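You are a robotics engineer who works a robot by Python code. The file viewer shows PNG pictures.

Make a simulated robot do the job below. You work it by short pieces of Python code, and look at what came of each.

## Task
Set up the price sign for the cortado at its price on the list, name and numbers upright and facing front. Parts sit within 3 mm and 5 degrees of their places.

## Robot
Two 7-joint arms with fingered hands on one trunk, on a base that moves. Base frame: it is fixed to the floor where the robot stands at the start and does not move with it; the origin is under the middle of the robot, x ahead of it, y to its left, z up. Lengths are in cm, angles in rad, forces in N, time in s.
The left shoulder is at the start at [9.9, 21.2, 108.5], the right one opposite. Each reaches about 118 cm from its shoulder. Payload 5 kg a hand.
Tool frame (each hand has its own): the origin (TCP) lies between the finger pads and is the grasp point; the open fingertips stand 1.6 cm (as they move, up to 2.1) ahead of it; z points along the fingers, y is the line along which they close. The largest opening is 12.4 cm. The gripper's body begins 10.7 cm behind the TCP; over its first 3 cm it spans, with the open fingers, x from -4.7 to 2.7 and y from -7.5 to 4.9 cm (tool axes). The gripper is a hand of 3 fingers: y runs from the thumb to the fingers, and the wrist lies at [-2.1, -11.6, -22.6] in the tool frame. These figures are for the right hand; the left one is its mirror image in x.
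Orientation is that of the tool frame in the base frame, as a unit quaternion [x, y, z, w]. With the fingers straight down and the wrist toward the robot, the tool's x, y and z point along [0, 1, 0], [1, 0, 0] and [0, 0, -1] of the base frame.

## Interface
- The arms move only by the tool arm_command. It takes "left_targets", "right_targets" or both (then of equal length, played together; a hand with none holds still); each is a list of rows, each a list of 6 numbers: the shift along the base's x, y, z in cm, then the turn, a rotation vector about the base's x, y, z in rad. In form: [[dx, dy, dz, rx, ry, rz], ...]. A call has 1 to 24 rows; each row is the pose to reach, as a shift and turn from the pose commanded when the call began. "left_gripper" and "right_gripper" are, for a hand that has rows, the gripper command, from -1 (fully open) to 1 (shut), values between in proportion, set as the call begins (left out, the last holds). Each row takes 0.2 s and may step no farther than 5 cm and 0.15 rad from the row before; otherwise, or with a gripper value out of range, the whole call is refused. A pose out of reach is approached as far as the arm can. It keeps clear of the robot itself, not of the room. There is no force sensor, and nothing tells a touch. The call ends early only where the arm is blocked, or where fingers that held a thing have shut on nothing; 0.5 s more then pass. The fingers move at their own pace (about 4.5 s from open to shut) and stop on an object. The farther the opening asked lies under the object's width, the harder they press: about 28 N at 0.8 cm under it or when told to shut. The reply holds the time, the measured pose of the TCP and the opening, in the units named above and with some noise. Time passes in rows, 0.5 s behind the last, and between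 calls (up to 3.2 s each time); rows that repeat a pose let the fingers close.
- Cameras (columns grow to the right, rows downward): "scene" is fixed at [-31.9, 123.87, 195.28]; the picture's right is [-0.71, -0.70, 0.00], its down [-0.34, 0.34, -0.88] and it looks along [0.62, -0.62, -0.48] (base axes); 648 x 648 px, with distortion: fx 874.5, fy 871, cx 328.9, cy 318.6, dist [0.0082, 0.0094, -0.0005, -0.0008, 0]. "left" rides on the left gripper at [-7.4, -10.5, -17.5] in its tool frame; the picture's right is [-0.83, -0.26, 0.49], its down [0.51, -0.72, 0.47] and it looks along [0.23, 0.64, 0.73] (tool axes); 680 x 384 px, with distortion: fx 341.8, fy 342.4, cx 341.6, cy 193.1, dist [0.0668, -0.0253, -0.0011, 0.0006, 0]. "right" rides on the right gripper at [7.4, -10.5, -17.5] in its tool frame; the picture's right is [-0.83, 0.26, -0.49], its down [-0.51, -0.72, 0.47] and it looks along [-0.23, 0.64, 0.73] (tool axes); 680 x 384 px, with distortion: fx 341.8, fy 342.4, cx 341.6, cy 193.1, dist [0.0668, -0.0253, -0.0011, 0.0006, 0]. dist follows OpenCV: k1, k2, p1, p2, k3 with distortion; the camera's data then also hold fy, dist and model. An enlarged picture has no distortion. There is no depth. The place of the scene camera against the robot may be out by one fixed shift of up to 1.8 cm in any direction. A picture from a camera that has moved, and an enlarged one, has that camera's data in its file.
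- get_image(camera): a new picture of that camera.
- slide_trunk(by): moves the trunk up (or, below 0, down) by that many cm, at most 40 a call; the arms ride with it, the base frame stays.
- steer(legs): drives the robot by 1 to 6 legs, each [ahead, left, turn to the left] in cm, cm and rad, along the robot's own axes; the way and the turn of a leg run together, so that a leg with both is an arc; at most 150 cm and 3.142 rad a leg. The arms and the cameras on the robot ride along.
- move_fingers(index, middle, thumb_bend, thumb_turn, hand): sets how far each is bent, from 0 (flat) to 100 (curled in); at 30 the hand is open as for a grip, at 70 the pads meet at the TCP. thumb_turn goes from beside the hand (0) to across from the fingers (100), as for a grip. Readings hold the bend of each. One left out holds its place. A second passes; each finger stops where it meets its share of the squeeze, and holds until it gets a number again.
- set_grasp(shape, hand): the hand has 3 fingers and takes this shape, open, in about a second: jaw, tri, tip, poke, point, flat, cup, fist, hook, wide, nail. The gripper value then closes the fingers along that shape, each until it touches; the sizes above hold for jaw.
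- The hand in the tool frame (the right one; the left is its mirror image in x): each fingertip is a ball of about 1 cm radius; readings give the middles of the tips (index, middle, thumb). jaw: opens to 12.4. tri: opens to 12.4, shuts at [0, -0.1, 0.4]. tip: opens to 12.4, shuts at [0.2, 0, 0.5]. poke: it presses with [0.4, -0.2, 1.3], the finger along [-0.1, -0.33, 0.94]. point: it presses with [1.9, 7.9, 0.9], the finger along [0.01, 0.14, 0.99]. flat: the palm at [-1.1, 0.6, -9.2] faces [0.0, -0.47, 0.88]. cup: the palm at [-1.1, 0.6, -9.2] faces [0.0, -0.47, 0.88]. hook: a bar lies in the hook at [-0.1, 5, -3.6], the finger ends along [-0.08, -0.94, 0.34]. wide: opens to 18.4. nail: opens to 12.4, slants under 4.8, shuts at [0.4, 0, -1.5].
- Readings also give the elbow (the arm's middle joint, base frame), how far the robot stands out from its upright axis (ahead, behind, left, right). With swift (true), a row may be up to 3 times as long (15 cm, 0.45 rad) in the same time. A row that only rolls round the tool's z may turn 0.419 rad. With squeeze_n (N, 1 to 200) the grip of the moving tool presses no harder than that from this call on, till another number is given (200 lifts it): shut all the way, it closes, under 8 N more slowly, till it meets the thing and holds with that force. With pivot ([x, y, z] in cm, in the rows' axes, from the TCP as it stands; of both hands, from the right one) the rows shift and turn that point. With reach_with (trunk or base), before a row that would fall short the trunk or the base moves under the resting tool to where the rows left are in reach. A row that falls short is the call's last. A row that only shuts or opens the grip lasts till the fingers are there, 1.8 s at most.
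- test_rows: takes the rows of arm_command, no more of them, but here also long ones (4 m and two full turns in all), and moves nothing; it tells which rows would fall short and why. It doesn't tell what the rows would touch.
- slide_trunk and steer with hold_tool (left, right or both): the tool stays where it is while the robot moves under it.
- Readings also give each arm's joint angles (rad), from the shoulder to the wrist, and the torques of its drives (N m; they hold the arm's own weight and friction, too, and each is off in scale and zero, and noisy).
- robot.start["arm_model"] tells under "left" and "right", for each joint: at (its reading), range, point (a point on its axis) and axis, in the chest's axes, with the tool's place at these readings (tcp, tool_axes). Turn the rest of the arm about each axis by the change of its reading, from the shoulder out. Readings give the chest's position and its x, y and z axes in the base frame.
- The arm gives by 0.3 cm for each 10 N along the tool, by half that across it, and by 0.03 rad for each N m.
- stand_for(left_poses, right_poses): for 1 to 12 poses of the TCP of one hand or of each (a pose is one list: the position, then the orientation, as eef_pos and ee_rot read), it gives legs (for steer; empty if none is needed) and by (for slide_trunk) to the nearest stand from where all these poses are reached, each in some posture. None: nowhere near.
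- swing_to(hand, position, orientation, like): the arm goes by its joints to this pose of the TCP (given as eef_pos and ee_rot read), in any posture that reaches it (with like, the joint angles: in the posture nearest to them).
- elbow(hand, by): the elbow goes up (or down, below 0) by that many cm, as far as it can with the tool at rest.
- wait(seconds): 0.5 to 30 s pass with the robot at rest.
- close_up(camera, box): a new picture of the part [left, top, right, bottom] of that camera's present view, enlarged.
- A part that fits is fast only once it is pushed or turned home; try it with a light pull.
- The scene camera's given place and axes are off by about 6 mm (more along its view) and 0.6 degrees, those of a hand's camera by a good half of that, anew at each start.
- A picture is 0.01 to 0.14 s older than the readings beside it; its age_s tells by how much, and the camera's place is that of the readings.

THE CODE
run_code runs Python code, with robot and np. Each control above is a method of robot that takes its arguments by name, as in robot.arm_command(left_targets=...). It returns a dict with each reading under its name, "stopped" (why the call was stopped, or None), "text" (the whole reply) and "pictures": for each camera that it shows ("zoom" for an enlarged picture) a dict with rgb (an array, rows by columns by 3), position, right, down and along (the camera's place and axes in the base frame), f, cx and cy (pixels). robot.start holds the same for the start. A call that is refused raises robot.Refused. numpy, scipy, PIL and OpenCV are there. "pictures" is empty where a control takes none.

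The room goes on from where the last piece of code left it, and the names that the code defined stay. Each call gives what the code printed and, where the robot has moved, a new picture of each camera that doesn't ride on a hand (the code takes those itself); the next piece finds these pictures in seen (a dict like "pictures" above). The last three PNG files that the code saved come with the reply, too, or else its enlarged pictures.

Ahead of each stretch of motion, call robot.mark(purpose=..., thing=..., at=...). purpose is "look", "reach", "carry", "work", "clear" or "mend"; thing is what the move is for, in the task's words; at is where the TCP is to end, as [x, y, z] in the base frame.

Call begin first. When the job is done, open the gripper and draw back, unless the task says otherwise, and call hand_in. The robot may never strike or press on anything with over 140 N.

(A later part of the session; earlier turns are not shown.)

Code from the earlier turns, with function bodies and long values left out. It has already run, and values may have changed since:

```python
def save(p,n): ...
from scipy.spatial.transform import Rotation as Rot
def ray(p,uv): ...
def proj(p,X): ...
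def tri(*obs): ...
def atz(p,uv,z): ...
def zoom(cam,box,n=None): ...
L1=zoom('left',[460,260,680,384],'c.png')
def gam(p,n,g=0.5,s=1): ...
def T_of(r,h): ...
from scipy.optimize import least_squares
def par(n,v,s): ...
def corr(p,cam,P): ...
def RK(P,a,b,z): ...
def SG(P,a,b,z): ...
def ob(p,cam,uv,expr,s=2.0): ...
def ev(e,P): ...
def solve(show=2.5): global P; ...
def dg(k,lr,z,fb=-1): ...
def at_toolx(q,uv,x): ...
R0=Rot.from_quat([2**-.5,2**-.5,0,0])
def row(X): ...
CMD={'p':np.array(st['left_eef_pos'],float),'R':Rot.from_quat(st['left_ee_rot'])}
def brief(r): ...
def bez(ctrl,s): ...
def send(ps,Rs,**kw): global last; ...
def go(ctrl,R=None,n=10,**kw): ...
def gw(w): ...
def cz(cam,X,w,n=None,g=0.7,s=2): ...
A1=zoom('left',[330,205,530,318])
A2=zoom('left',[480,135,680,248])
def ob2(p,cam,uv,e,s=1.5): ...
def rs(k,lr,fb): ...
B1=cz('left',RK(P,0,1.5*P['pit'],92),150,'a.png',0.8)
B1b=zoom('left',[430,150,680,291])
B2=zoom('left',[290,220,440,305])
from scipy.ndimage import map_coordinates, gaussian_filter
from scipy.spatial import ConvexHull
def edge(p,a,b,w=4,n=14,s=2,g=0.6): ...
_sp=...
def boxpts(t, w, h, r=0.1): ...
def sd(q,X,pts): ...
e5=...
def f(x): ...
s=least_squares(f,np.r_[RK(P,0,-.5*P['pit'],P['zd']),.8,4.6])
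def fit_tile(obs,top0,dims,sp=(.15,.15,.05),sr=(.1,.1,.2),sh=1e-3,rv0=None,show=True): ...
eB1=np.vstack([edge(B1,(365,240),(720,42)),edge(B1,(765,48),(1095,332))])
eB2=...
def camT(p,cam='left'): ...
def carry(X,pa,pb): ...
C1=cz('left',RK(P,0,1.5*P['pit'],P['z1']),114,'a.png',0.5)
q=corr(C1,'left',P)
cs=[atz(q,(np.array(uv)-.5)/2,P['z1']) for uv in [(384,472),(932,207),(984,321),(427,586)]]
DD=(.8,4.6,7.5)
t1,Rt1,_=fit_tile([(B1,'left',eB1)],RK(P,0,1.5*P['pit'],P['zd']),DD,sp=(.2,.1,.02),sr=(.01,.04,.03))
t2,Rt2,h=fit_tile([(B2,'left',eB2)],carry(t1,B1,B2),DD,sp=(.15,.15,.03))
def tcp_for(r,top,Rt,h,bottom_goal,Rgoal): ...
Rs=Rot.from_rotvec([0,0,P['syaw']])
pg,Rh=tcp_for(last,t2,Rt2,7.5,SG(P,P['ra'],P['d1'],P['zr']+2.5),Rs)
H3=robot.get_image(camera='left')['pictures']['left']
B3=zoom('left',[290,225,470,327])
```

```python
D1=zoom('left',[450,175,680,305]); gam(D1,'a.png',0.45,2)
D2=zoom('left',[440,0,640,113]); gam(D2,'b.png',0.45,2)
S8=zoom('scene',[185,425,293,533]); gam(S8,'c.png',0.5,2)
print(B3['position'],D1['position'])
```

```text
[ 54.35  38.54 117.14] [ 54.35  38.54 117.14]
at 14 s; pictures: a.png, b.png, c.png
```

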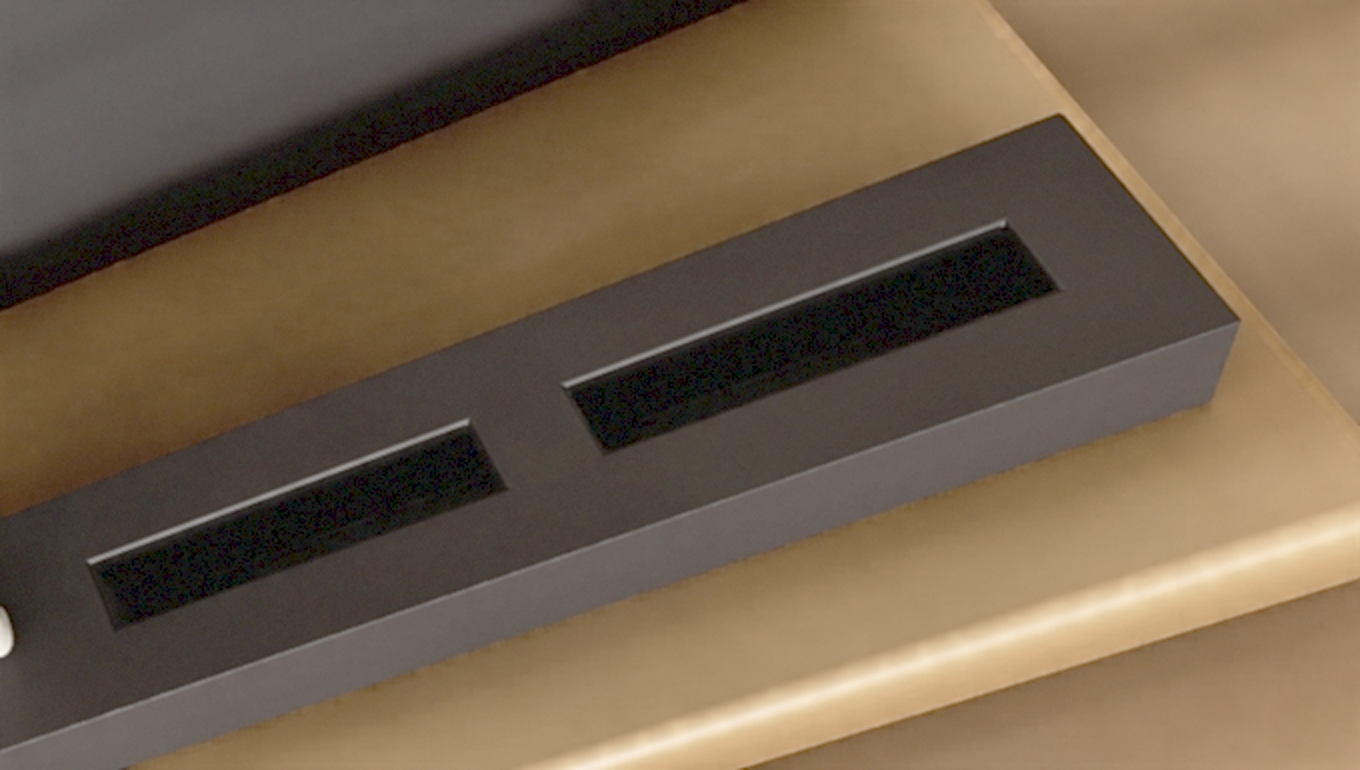

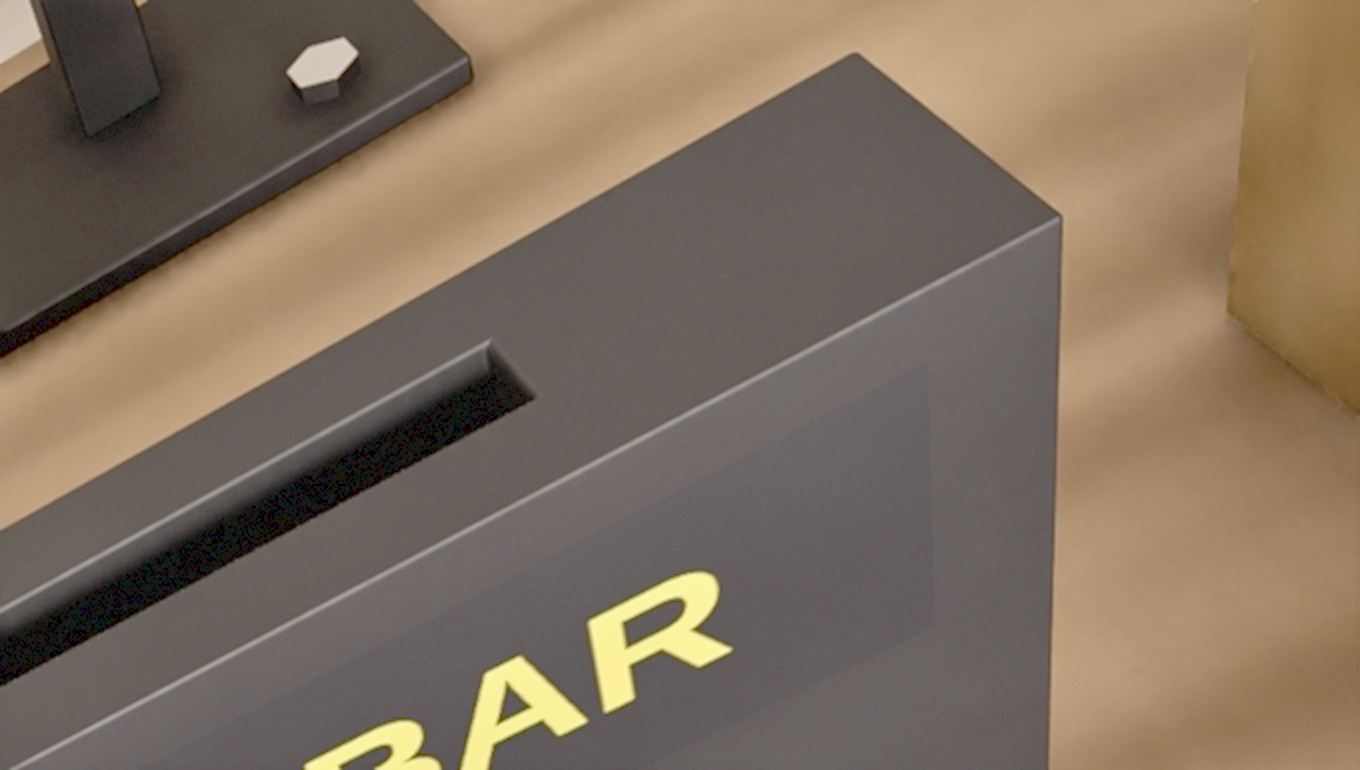

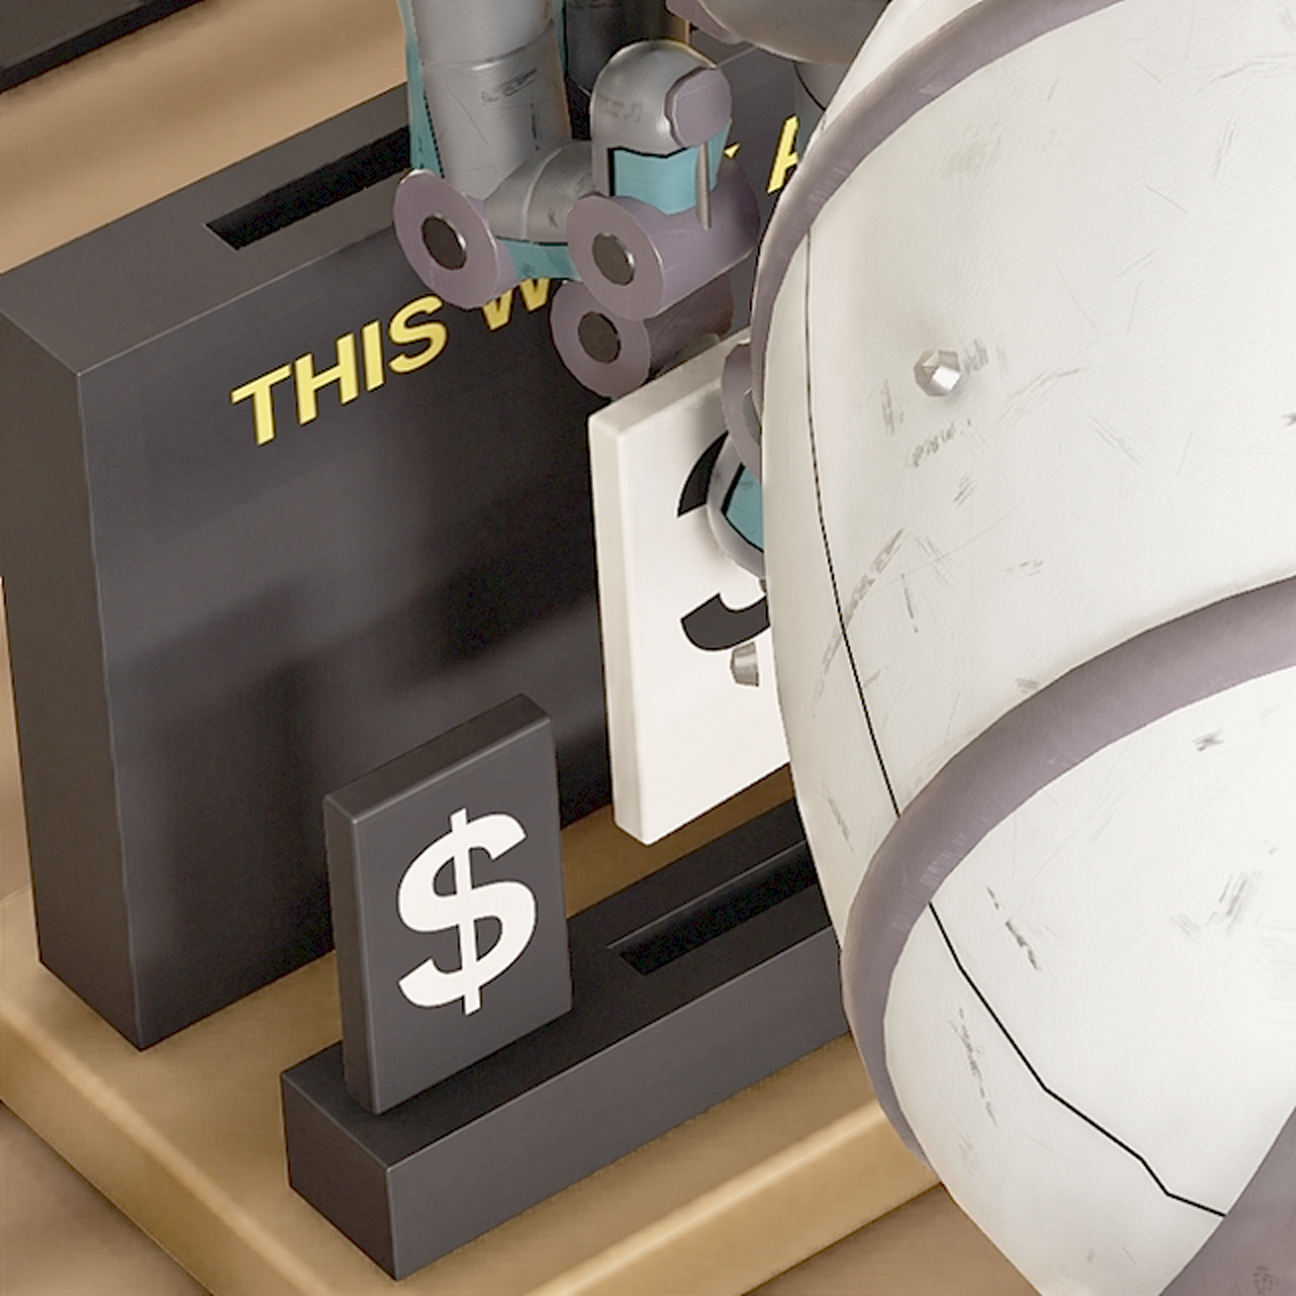

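```python
STOPS={}
def stopid(p): return tuple(np.round(np.r_[p['position'],p['along']],4))
def addstop(p,sp=.04,sr=.002):
    k=stopid(p)
    if k not in STOPS:
        n=STOPS[k]=f'k{len(STOPS)}'
        for i in range(3): par(f'{n}p{i}',0,sp);par(f'{n}r{i}',0,sr)
def corr(p,cam,P):
    A=np.array([p['right'],p['down'],p['along']]).T
    U,_,Vt=np.linalg.svd(A);A=U@Vt
    dp=np.array([P[f'{cam}p{i}'] for i in range(3)]);dr=np.array([P[f'{cam}r{i}'] for i in range(3)])
    n=STOPS.get(stopid(p))
    if n and f'{n}p0' in P:
        dp=dp+[P[f'{n}p{i}'] for i in range(3)];dr=dr+[P[f'{n}r{i}'] for i in range(3)]
    q=dict(p); q['position']=p['position']+A@dp
    q['right'],q['down'],q['along']=(A@Rot.from_rotvec(dr).as_matrix()).T
    return q
for p_ in (L1,A1,B1b,C1,B3): addstop(p_)
par('d2',-3.2,2)
def ss(d,lr,fb): return f'S(ra+{fb}*sw,{d}+{lr}*dl,zr)'
for uv,e in [((578,604),ss('d1',1,1)),((981,452),ss('d1',-1,1)),((1004,534),ss('d1',-1,-1)),((594,682),ss('d1',1,-1)),((1284,338),ss('d2',1,1)),((1320,426),ss('d2',1,-1))]: ob2(B3,'left',uv,e,1)
for uv,e in [((87,563),ss('d2',1,1)),((469,421),ss('d2',-1,1)),((508,489),ss('d2',-1,-1)),((114,631),ss('d2',1,-1)),((562,386),ss('d3',1,1)),((1006,222),ss('d3',-1,1)),((1061,290),ss('d3',-1,-1)),((605,455),ss('d3',1,-1)),((1061,112),'S(ra+rt,-rl,zr)'),((1241,320),'S(ra-rt,-rl,zr)'),((1211,403),'S(ra-rt,-rl,zb)')]: ob2(D1,'left',uv,e,1)
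for uv,e in [((490,343),'S(sw,-sl,zs)'),((537,398),'S(-sw,-sl,zs)'),((856,52),'S(bt,-bw,zs)'),((1062,215),'S(-bt,-bw,zs)')]: ob2(D2,'left',uv,e,1)
for uv,e in [((607,946),ss('d1',1,1)),((642,976),ss('d1',1,-1)),((205,224),'S(sw,sl,zs)'),((237,251),'S(-sw,sl,zs)'),((78,374),'S(-bt,bw,zs)'),((141,1051),'S(-bt,bw,zb)'),((387,1167),'S(ra-rt,rl,zr)'),((397,1281),'S(ra-rt,rl,zb)'),((280,1074),'S(ra+rt,rl,zr)')]: ob2(S8,'scene',uv,e,1)
ob2(H3,'left',(1184,334),'S(-bt,-bw,zb)',.7); ob2(H3,'left',(631,692),'S(ra-rt,rl,zr)',.7)
solve(1.5)
eB3=np.vstack([edge(B3,(205,220),(505,64)),edge(B3,(545,71),(875,372)),edge(B3,(889,392),(902,435),n=5),edge(B3,(890,458),(520,627)),edge(B3,(470,622),(490,632),n=4)])
eS8=np.vstack([edge(S8,(589,430),(613,810)),edge(S8,(619,824),(640,841),n=5),edge(S8,(660,839),(780,773)),edge(S8,(595,410),(660,378))])
def rel(t,Rt,h,a,b,z):
    Rs=Rot.from_rotvec([0,0,P['syaw']]); d=Rs.inv().apply(t+Rt.apply([0,0,-h])-SG(P,a,b,z)); print('bottom rel slot',d.round(3),'rot',(Rs.inv()*Rt).as_rotvec().round(4)); return d
print(carry(t2,B2,B3))
t3,Rt3,h=fit_tile([(B3,'left',eB3)],carry(t2,B2,B3),DD,sp=(.15,.15,.03)); rel(t3,Rt3,h,P['ra'],P['d1'],P['zr'])
t3,Rt3,h=fit_tile([(B3,'left',eB3),(S8,'scene',eS8)],carry(t2,B2,B3),DD,sp=(.5,.5,.5),sh=.1); rel(t3,Rt3,h,P['ra'],P['d1'],P['zr'])
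```

```text
scenep0=0.226±0.346, scener0=0.003±0.002, scenep1=-0.160±0.306, scener1=0.002±0.002, scenep2=-0.610±0.314, scener2=0.002±0.001, leftp0=0.037±0.068, leftr0=-0.002±0.002, leftp1=-0.096±0.069, leftr1=0.002±0.002, leftp2=0.137±0.092, leftr2=0.001±0.002, rightp0=-0.047±0.141, rightr0=0.007±0.003, rightp1=-0.137±0.161, rightr1=0.003±0.003, rightp2=0.084±0.127, rightr2=0.006±0.002, rx=61.636±0.071, ry=-0.571±0.055, zt=87.008±0.115, z1=88.697±0.097, z2=94.439±0.093, z3=99.434±0.088, zd=95.042±0.088, hn=4.603±0.032, dw=4.582±0.015, th=0.728±0.012, pit=6.418±0.013, nw=18.018±0.042, nb=10.025±0.023, a2=7.494±0.030, a3=15.025±0.049, s1=-2.520±0.065, s2=5.003±0.032, s3=12.569±0.076, rw=20.501±0.043, sx=71.255±0.101, sy=40.915±0.080, zb=89.152±0.112, zr=91.344±0.108, zs=101.946±0.092, bw=12.492±0.030, bt=1.382±0.013, sl=9.054±0.026, sw=0.451±0.006, ra=-6.734±0.027, rt=1.384±0.011, rl=12.485±0.028, d1=4.824±0.019, dl=2.369±0.008, d3=-9.000±0.025, pw=13.457±0.073, pf=-9.831±0.084, pb=4.000±10.000, ryaw=-0.072±0.002, syaw=-0.072±0.002, rsl=2.398±0.009, rsw=0.466±0.007, nsl=9.123±0.028, dep=1.198±0.086, k0p0=-0.012±0.037, k0r0=0.000±0.002, k0p1=-0.003±0.036, k0r1=-0.000±0.001, k0p2=-0.002±0.038, k0r2=-0.000±0.002, k1p0=-0.027±0.034, k1r0=-0.000±0.001, k1p1=-0.015±0.034, k1r1=-0.001±0.001, k1p2=-0.013±0.035, k1r2=0.000±0.001, k2p0=0.012±0.034, k2r0=-0.001±0.002, k2p1=0.026±0.035, k2r1=-0.001±0.002, k2p2=0.020±0.039, k2r2=0.000±0.002, k3p0=0.014±0.037, k3r0=0.000±0.001, k3p1=0.003±0.036, k3r1=0.001±0.001, k3p2=0.007±0.039, k3r2=-0.000±0.002, k4p0=0.013±0.036, k4r0=0.001±0.002, k4p1=-0.013±0.037, k4r1=0.000±0.001, k4p2=-0.009±0.037, k4r2=0.001±0.002, d2=-3.187±0.018
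  res scene [ 39. 394.] R(-1*th/2,1.5*pit+1*dw/2,zd) [3.  0.1]
  res left [378.75 269.25] R(-1*rsw,-0.5*pit+-1*rsl,z1) [-2.4  0.3]
  res left [179.75 225.75] R(-1*rsw,0.5*pit+-1*rsl,z1) [ 2.6 -0.8]
  res left [315.25 345.75] S(ra-rt,rl,zr) [-0.3  1.3]
rms 0.4582089577357149
[ 65.00525996  46.30729682 101.26890668]
top [ 64.997  46.147 101.291] rv [0.0095 0.0207 0.0006] h 7.5 sd [0.017 0.01  0.025 0.001 0.001 0.002 0.001] rms px 0.17
bottom rel slot [-4.600e-02  1.000e-03  2.449e+00] rot [0.0088 0.021  0.073 ]
top [ 64.98   46.139 101.311] rv [0.0102 0.019  0.0015] h 7.508 sd [0.008 0.005 0.01  0.001 0.001 0.002 0.013] rms px 0.15
bottom rel slot [-5.000e-02 -2.000e-03  2.461e+00] rot [0.0095 0.0194 0.0739]
at 14 s; pictures: none, as the robot has not moved
```

```python
Rs=Rot.from_rotvec([0,0,P['syaw']])
pg,Rh=tcp_for(last,t3,Rt3,7.5,SG(P,P['ra'],P['d1'],P['zr']+0.4),Rs)
r=go([pg+0.8*(CMD['p']-last['left_eef_pos'])],Rh,n=7); print(pg)
B4=zoom('left',[290,225,470,327]); gam(B4,'a.png',0.5,2)
S9=zoom('scene',[185,425,293,533]); gam(S9,'b.png',0.5,2)
D4=zoom('left',[450,175,680,305])
```

```text
stopped None t 16.2 pos [64.81, 46.31, 97.8] rotvec [-0.0042 -0.0354 -0.0311] w 0.5
  cmd [64.87 46.35 97.87] [-0.0064 -0.0384 -0.0299] tips [[-0.27, 1.15, 0.48], [1.27, -0.33, -7.13], [0.06, -1.17, 0.33]] bend [68.0, 100.0, 69.0, 100.0]
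  q [1.913, 1.548, -1.014, 2.101, 1.353, -1.215, 0.56] tau [18.84, 9.87, 15.74, -0.63, -0.5, 0.96, 0.11] elbow [14.62, 68.91, 109.33] chest [8.33, -0.05, 109.65]
[64.82013746 46.40494106 97.71945563]
at 16 s; pictures: scene, a.png, b.png
```

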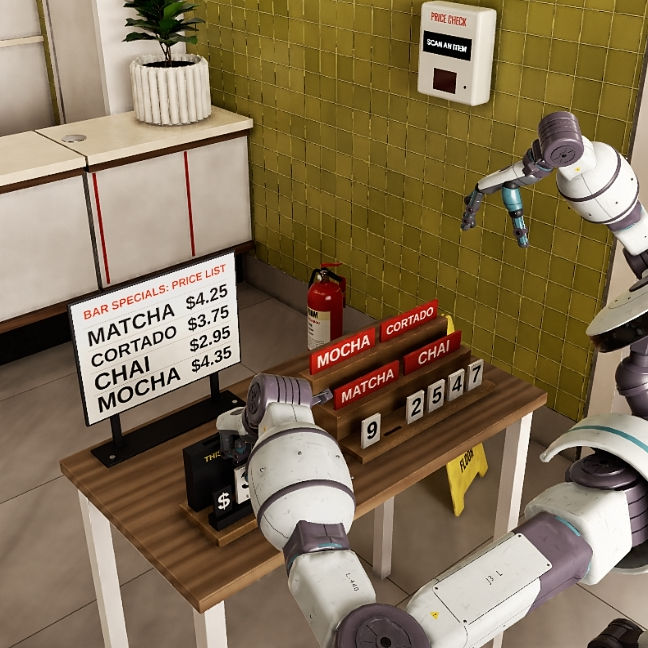

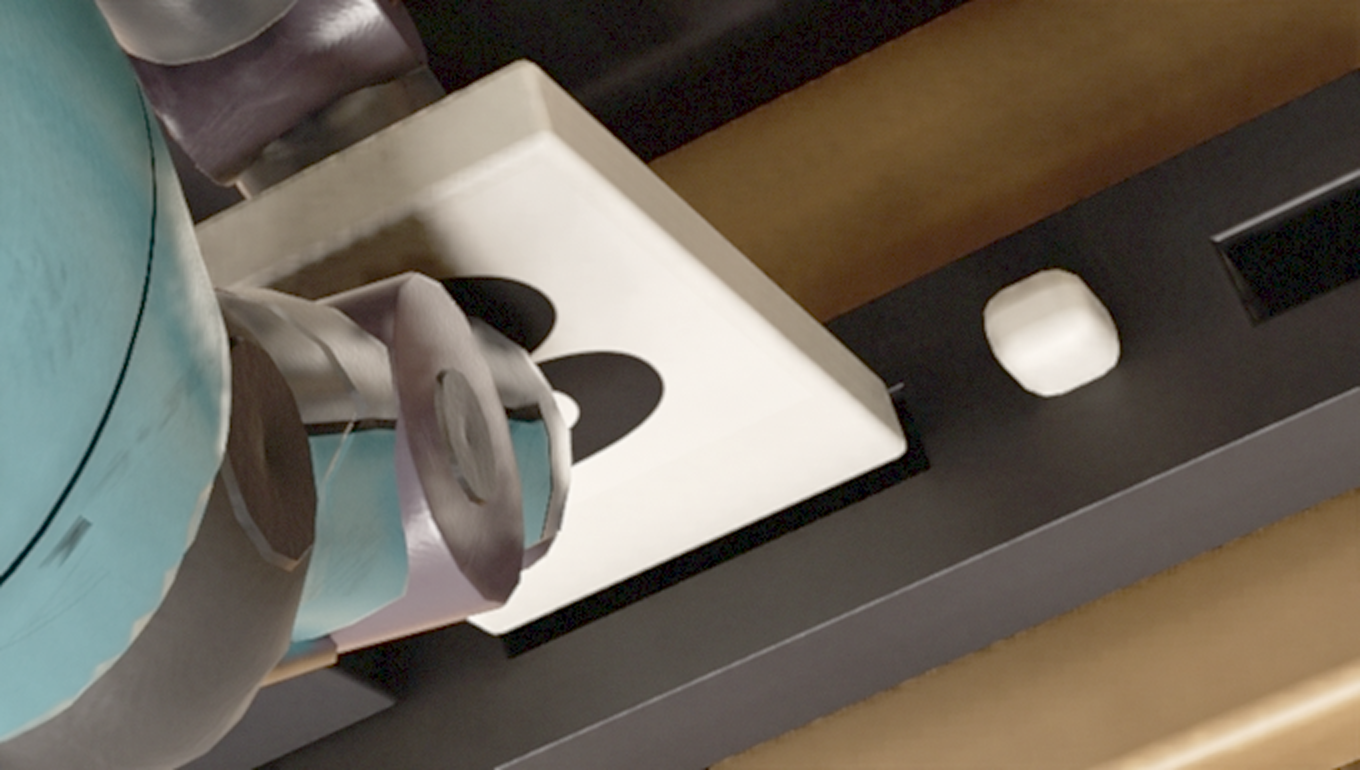

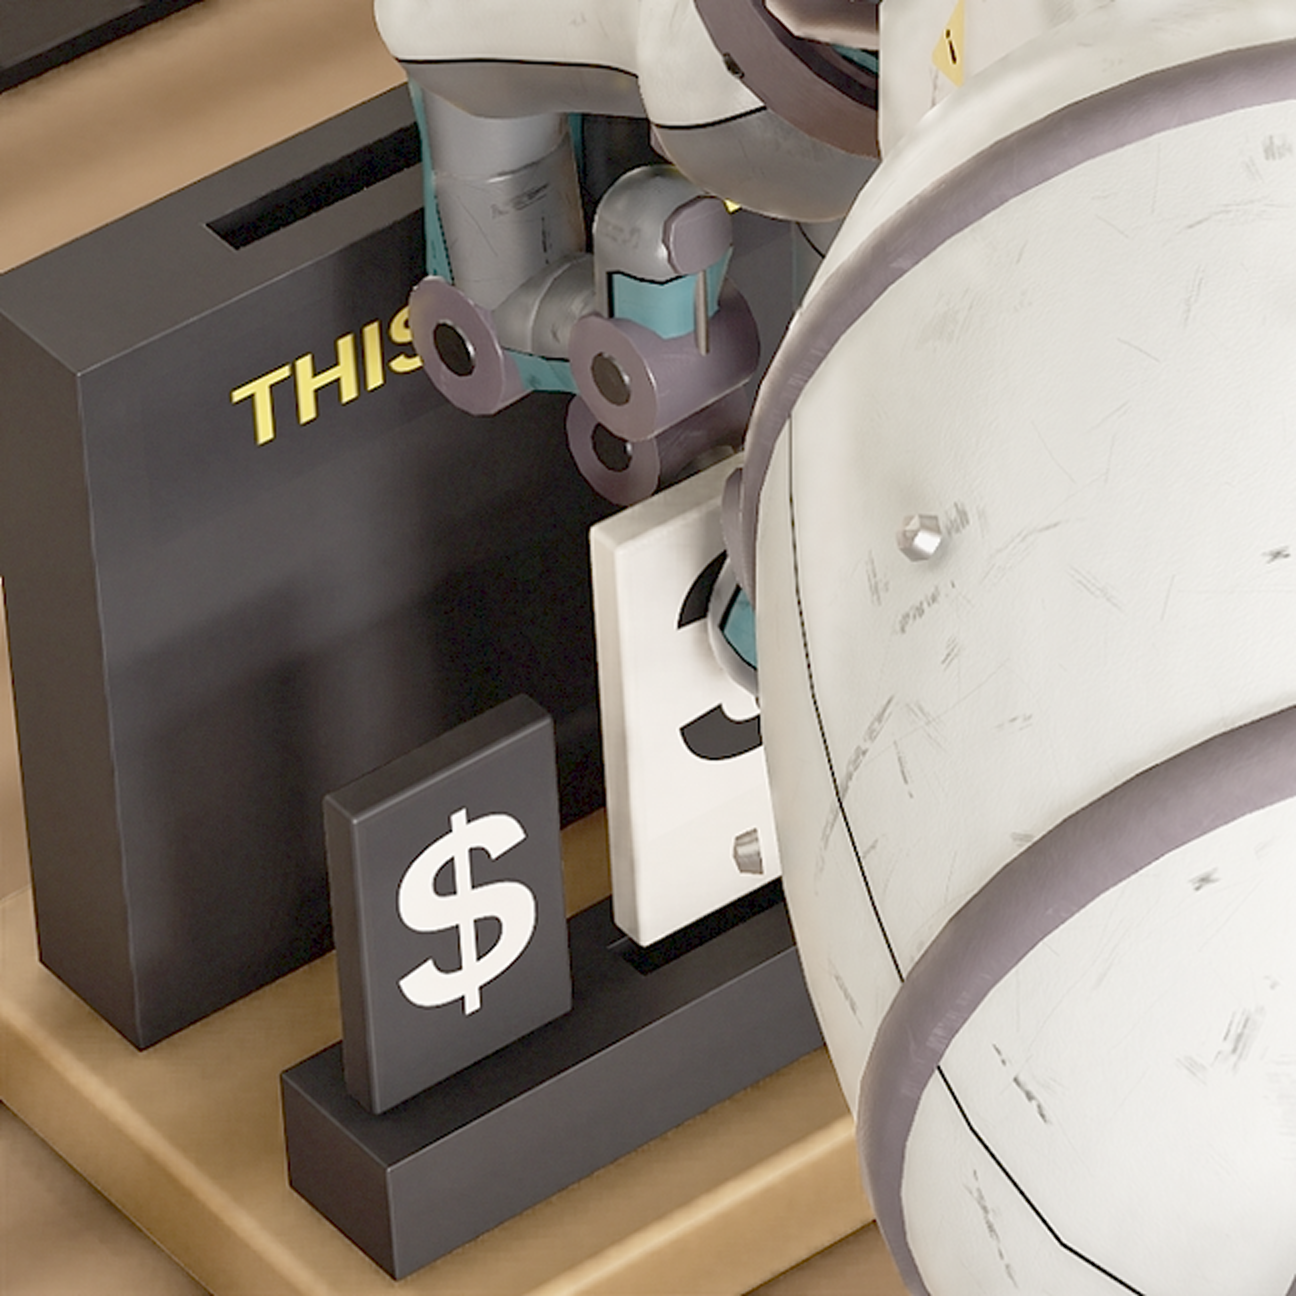

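```python
def localize(p,picks,sp=.04,sr=.002):
    addstop(p); n=STOPS[stopid(p)]; ks=[f'{n}{c}{i}' for c in 'pr' for i in range(3)]; sg=np.array([sp]*3+[sr]*3)
    X=np.array([ev(e,P) for uv,e in picks]);U=(np.array([uv for uv,e in picks])-.5)/2
    def f(x):
        P.update(zip(ks,x)); return np.r_[(proj(corr(p,'left',P),X)-U).ravel()/.8,x/sg]
    print('before',f(np.zeros(6))[:-6].round(1))
    s=least_squares(f,np.zeros(6),x_scale=sg); print('after',f(s.x)[:-6].round(1),s.x.round(4))
localize(B4,[((904,384),ss('d1',-1,1)),((931,467),ss('d1',-1,-1)),((508,659),ss('d1',1,-1)),((1213,240),ss('d2',1,1)),((1254,326),ss('d2',1,-1))])
eB4=np.vstack([edge(B4,(205,221),(505,66)),edge(B4,(545,73),(875,374)),edge(B4,(890,396),(903,437),n=5),edge(B4,(890,460),(520,629)),edge(B4,(472,624),(490,633),n=4)])
eS9=np.vstack([edge(S9,(591,540),(612,910)),edge(S9,(618,927),(638,943),n=5),edge(S9,(660,939),(770,882)),edge(S9,(597,521),(650,495))])
t4,Rt4,h=fit_tile([(B4,'left',eB4),(S9,'scene',eS9)],carry(t3,B3,B4),DD,sp=(.15,.15,.05)); d=rel(t4,Rt4,h,P['ra'],P['d1'],P['zr'])
```

```text
before [ 0.5 -2.   3.7 -1.7  2.7 -1.1  1.1 -2.2  1.1 -4.1]
after [-1.2  0.1  1.8  0.5  0.4  0.4 -0.4  0.4 -0.5 -1.4] [ 0.0113 -0.0132  0.0097  0.0002  0.0001 -0.0025]
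top [64.909 46.185 99.237] rv [ 0.0023  0.0028 -0.0808] h 7.5 sd [0.005 0.004 0.006 0.001 0.001 0.001 0.001] rms px 0.15
bottom rel slot [ 0.002 -0.011  0.393] rot [ 0.0022  0.0029 -0.0084]
at 16 s; pictures: none, as the robot has not moved
```

```python
r=go([CMD['p']+[0,0.01,-1.55]],Rot.from_rotvec([0,0,.006])*CMD['R'],n=8)
B5=zoom('left',[290,225,470,327]); gam(B5,'a.png',0.5,2)
S10=zoom('scene',[185,425,293,533]); gam(S10,'b.png',0.5,2)
```

```text
stopped None t 18.1 pos [64.76, 46.51, 96.26] rotvec [-0.0028 -0.0368 -0.0269] w 0.61
  cmd [64.87 46.36 96.32] [-0.0062 -0.0384 -0.0239] tips [[-0.27, 1.15, 0.48], [1.27, -0.33, -7.13], [-0.15, -1.17, 0.28]] bend [68.0, 100.0, 68.0, 100.0]
  q [1.888, 1.559, -1.026, 2.108, 1.335, -1.18, 0.569] tau [17.8, 11.18, 15.84, -1.18, -0.39, 1.02, 0.18] elbow [13.78, 69.12, 109.04] chest [8.33, -0.05, 109.65]
at 18 s; pictures: scene, a.png, b.png
```

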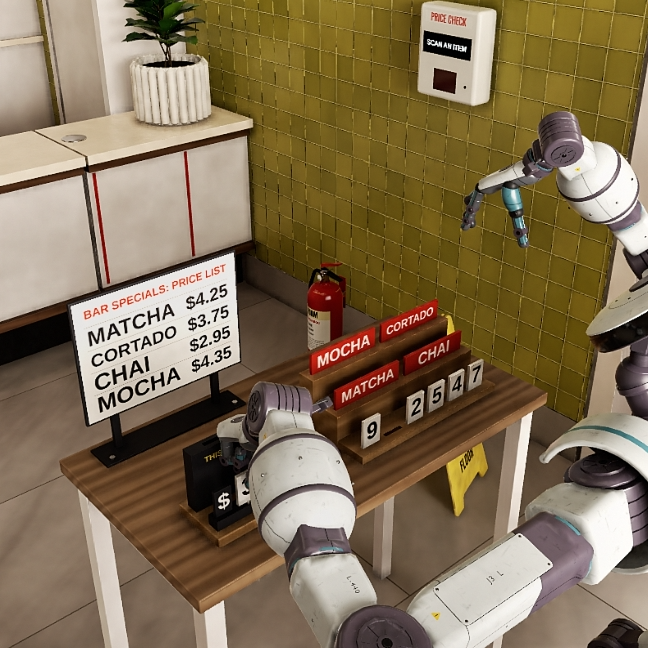

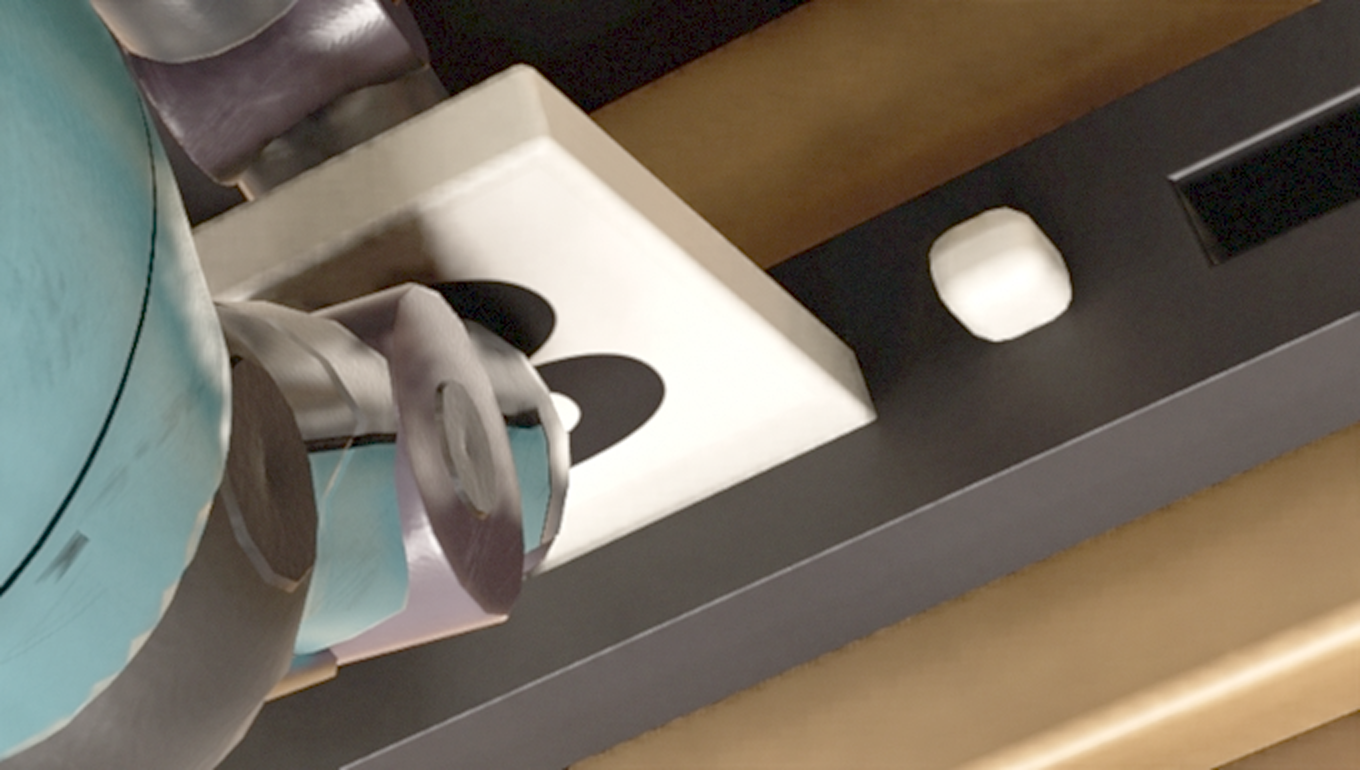

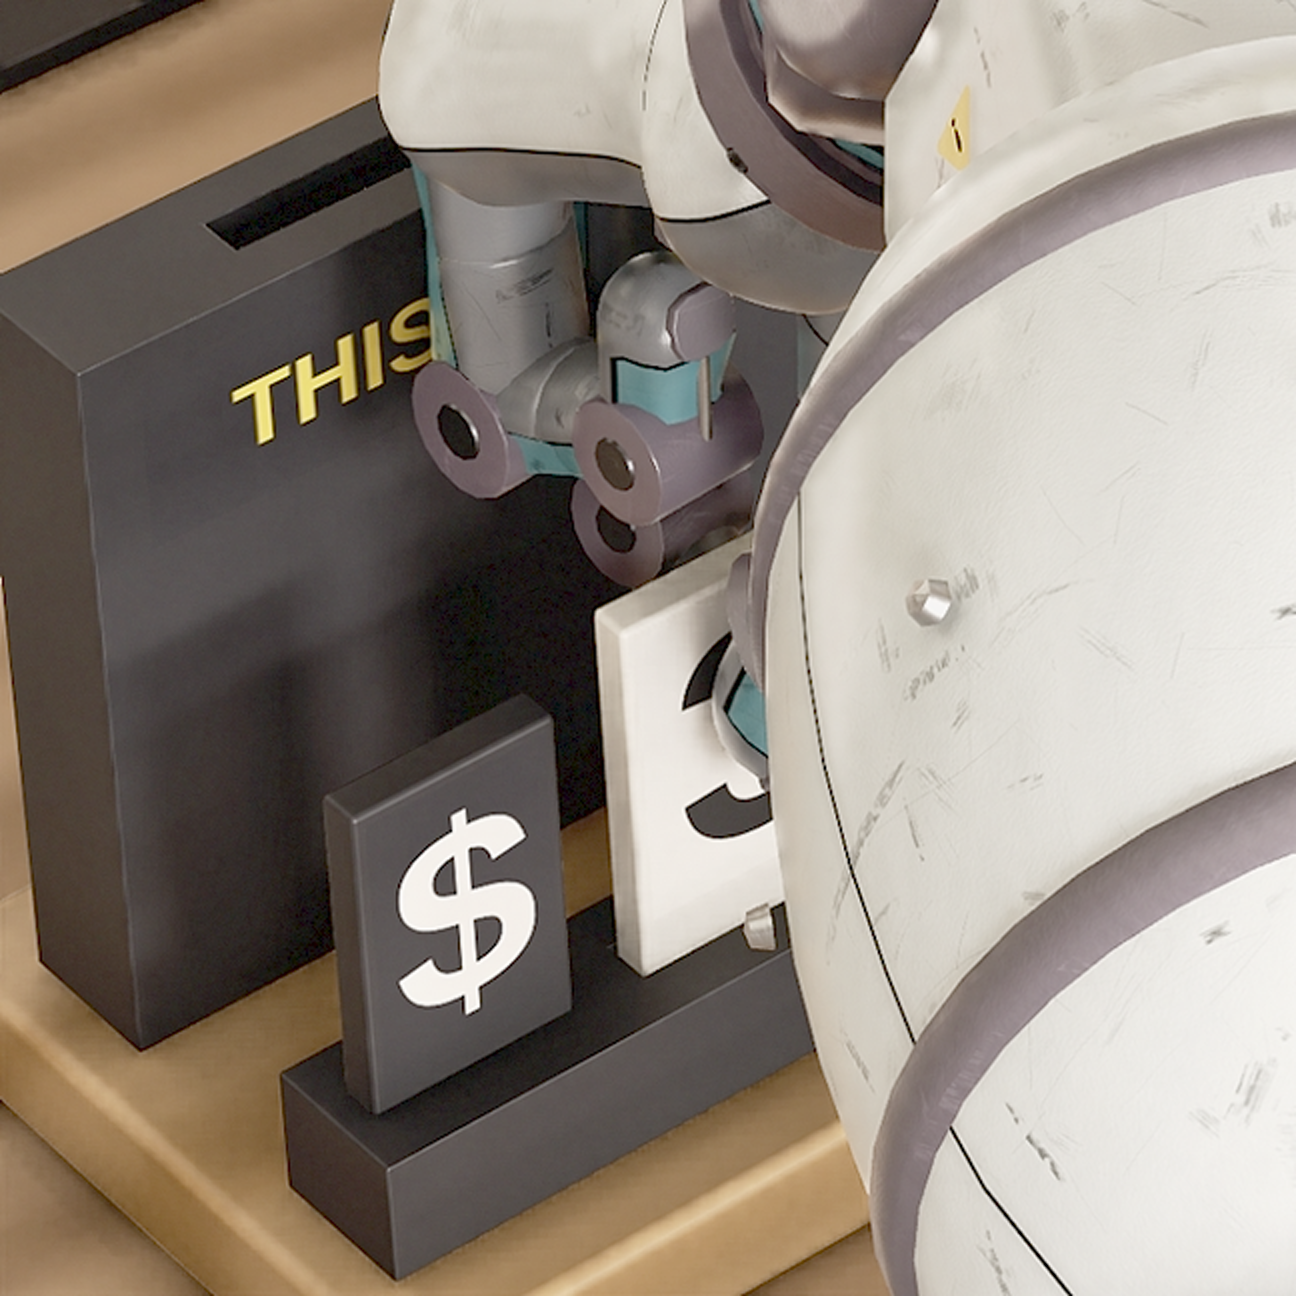

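```python
eB5=np.vstack([edge(B5,(205,225),(502,70)),edge(B5,(543,76),(845,345))])
eS10=np.vstack([edge(S10,(595,630),(616,930)),edge(S10,(602,607),(655,581))])
t5,Rt5,h=fit_tile([(B5,'left',eB5),(S10,'scene',eS10)],carry(t4,B4,B5),DD,sp=(.15,.15,.1)); d=rel(t5,Rt5,h,P['ra'],P['d1'],P['zr'])
robot.mark(purpose='clear',thing='number 3',at=[float(v) for v in CMD['p']+[0,0,5]])
r=send([CMD['p']],[CMD['R']],left_gripper=gw(2.6))
S11=zoom('scene',[185,425,293,533]); gam(S11,'b.png',0.5,1)
B6=zoom('left',[290,225,470,327]); gam(B6,'a.png',0.5,1)
D6=cz('left',SG(P,P['ra'],P['d2'],P['zr']),114,'c.png',0.35,1)
```

```text
top [64.939 46.271 97.798] rv [-0.0094  0.0129 -0.0528] h 7.5 sd [0.01  0.005 0.012 0.002 0.003 0.003 0.001] rms px 1.13
bottom rel slot [-0.046 -0.014 -1.045] rot [-0.0098  0.0126  0.0196]
stopped None t 19.6 pos [64.74, 46.51, 96.28] rotvec [-0.0042 -0.0354 -0.0283] w 2.61
  cmd [64.87 46.36 96.32] [-0.0062 -0.0384 -0.0239] tips [[-0.18, 2.24, 0.54], [1.33, -0.51, -5.8], [-0.04, -2.37, 0.41]] bend [60.0, 94.0, 61.0, 100.0]
  q [1.888, 1.559, -1.026, 2.108, 1.335, -1.18, 0.569] tau [16.28, 11.18, 17.0, -1.07, -0.38, 1.02, 0.23] elbow [13.78, 69.12, 109.04] chest [8.32, -0.05, 109.65]
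at 20 s; pictures: scene, b.png, a.png, c.png
```

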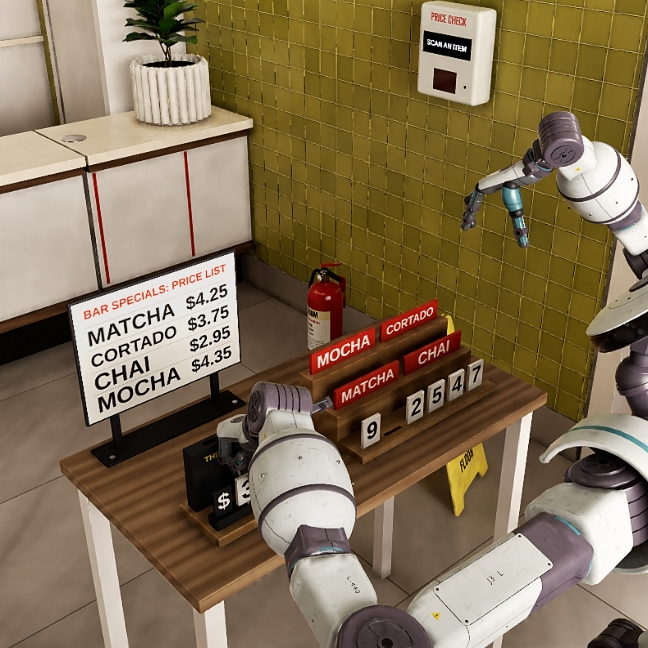

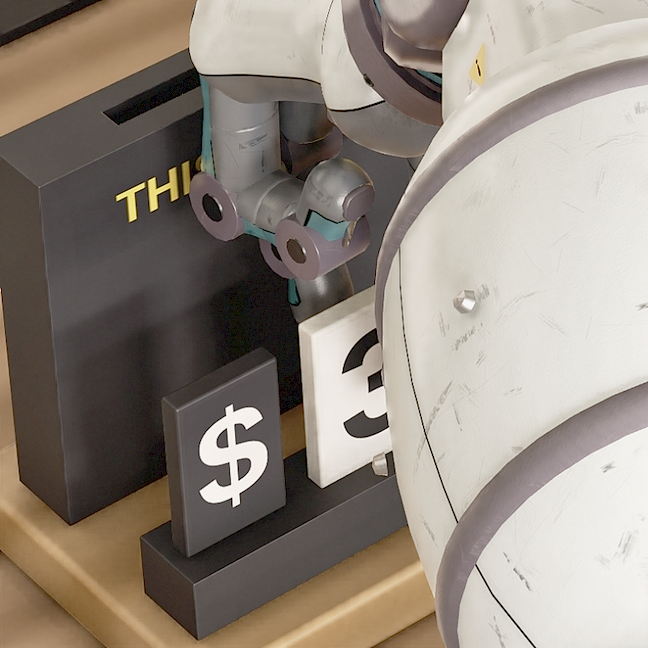

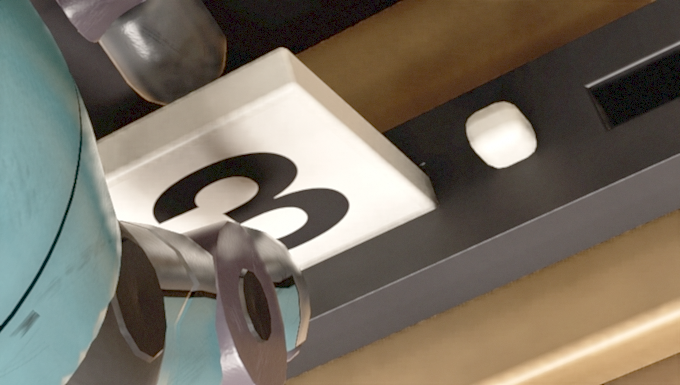

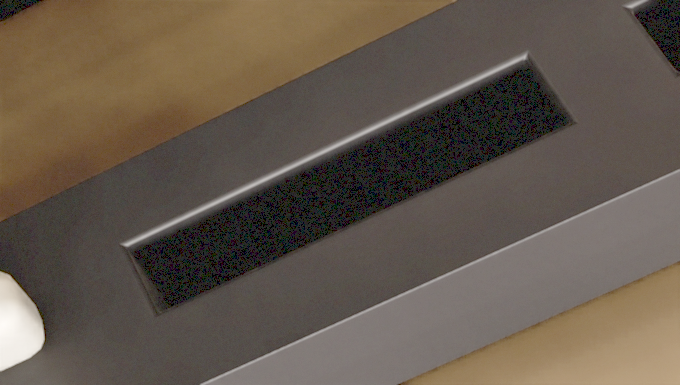

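```python
eB6=np.vstack([edge(B6,(105,136),(272,50),s=1),edge(B6,(293,54),(424,172),s=1)])
eS11=np.vstack([edge(S11,(299,332),(308,468),s=1),edge(S11,(303,321),(345,300),s=1)])
t6,Rt6,h=fit_tile([(B6,'left',eB6),(S11,'scene',eS11)],t5-[0,0,.6],DD,sp=(.3,.3,.5)); d=rel(t6,Rt6,h,P['ra'],P['d1'],P['zr'])
print('$ top',[ (z,Rs.inv().apply(atz(corr(S11,'scene',P),(177,410),z)-SG(P,P['ra'],0,P['zr'])).round(2)) for z in (96.9,97.1,97.3)])
```

```text
top [65.012 46.255 97.05 ] rv [-0.0067  0.0263 -0.0488] h 7.5 sd [0.01  0.005 0.012 0.002 0.003 0.003 0.001] rms px 1.43
bottom rel slot [-0.073 -0.01  -1.791] rot [-0.0076  0.026   0.0236]
$ top [(96.9, array([-0.37, 11.95,  5.56])), (97.1, array([-0.58, 12.09,  5.76])), (97.3, array([-0.78, 12.21,  5.96]))]
at 20 s; pictures: none, as the robot has not moved
```

```python
def arc(ctrl,R=None,n=20,ramp=.3,**kw):
    ctrl=[CMD['p']]+list(ctrl); R=CMD['R'] if R is None else R; dr=(R*CMD['R'].inv()).as_rotvec()
    S=np.linspace(0,1,600); X=np.array([bez(ctrl,s) for s in S]); Ln=np.r_[0,np.cumsum(np.linalg.norm(np.diff(X,axis=0),axis=1))]
    tt=(np.arange(n)+.5)/n; v=np.sin(np.pi/2*np.clip(np.minimum(tt,1-tt)/ramp,0,1))**1.5; u=np.cumsum(v)/v.sum()
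    ps=[np.array([np.interp(a*Ln[-1],Ln,X[:,i]) for i in range(3)]) for a in u]
    print('len',Ln[-1].round(1),'max step',(v.max()/v.sum()*Ln[-1]).round(2),'zmax',X[:,2].max().round(1))
    return send(ps,[Rot.from_rotvec(dr*a)*CMD['R'] for a in u],**kw)
Rp=Rot.from_rotvec([-0.005,-0.037,-0.026]); OFF=np.array([-0.08,0.12,-1.35])
g7=RK(P,0,-2.5*P['pit'],P['zd'])+OFF
r=go([CMD['p']+[-0.05,0,3.2]],n=4)
robot.mark(purpose='reach',thing='number 7',at=[float(v) for v in g7])
hv=g7+[0,0,3.8]
r=arc([CMD['p']+[-1,-3,4],hv+[-0.5,2,8],hv],Rp,n=22)
E1=cz('left',RK(P,0,-2.5*P['pit'],92),180,'a.png',0.7)
E2=cz('right',RK(P,0,-2.5*P['pit'],94),250,'b.png',0.7,1)
S12=zoom('scene',[195,410,335,550]); gam(S12,'c.png',0.6,1)
```

```text
stopped None t 20.8 pos [64.78, 46.6, 99.4] rotvec [-0.0057 -0.0368 -0.0283] w 2.65
  cmd [64.82 46.36 99.52] [-0.0062 -0.0384 -0.0239] tips [[-0.18, 2.24, 0.54], [1.29, -0.49, -5.68], [-0.04, -2.37, 0.41]] bend [60.0, 93.0, 61.0, 100.0]
  q [1.918, 1.539, -0.979, 2.091, 1.372, -1.25, 0.552] tau [18.69, 9.25, 15.48, -0.56, -0.3, 0.89, -0.03] elbow [14.46, 68.84, 109.42] chest [8.3, -0.05, 109.65]
len 64.7 max step 4.01 zmax 103.0
Traceback (most recent call last):
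  File "code24", line 14, in <module>
    r=arc([CMD['p']+[-1,-3,4],hv+[-0.5,2,8],hv],Rp,n=22)
  File "code24", line 8, in arc
    return send(ps,[Rot.from_rotvec(dr*a)*CMD['R'] for a in u],**kw)
  File "code9", line 13, in send
    r=robot.arm_command(left_targets=rows,**kw)
Refused: row 5 steps farther than a row can; nothing moved
at 21 s; pictures: scene
```

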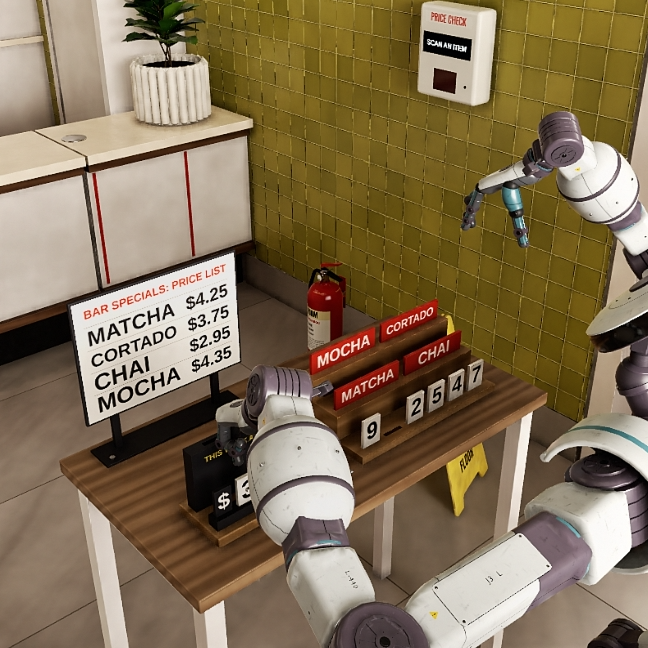

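```python
Rp=Rot.from_rotvec([-0.005,-0.037,-0.026])*R0
_send=send
def send(ps,Rs_,**kw):
    assert all((R*R0.inv()).magnitude()<0.5 for R in Rs_)
    return _send(ps,Rs_,**kw)
r=arc([CMD['p']+[-1,-3,4],hv+[-0.5,2,8],hv],Rp,n=22)
E1=cz('left',RK(P,0,-2.5*P['pit'],92),180,'a.png',0.7)
E2=cz('right',RK(P,0,-2.5*P['pit'],94),250,'b.png',0.7,1)
S12=zoom('scene',[195,410,335,550]); gam(S12,'c.png',0.6,1)
```

```text
len 64.7 max step 4.01 zmax 103.0
stopped None t 25.6 pos [60.44, -16.33, 97.44] rotvec [-0.0057 -0.0368 -0.0283] w 2.65
  cmd [ 60.41 -16.45  97.49] [-0.005 -0.037 -0.026] tips [[-0.18, 2.24, 0.54], [1.29, -0.49, -5.68], [-0.04, -2.37, 0.41]] bend [60.0, 93.0, 61.0, 100.0]
  q [2.368, 0.25, -1.464, 2.077, 1.108, -1.759, 1.73] tau [34.84, 1.06, 15.83, -2.85, -1.45, -0.04, 0.22] elbow [56.58, 29.5, 116.43] chest [8.37, -0.03, 109.58]
at 26 s; pictures: scene, a.png, b.png, c.png
```

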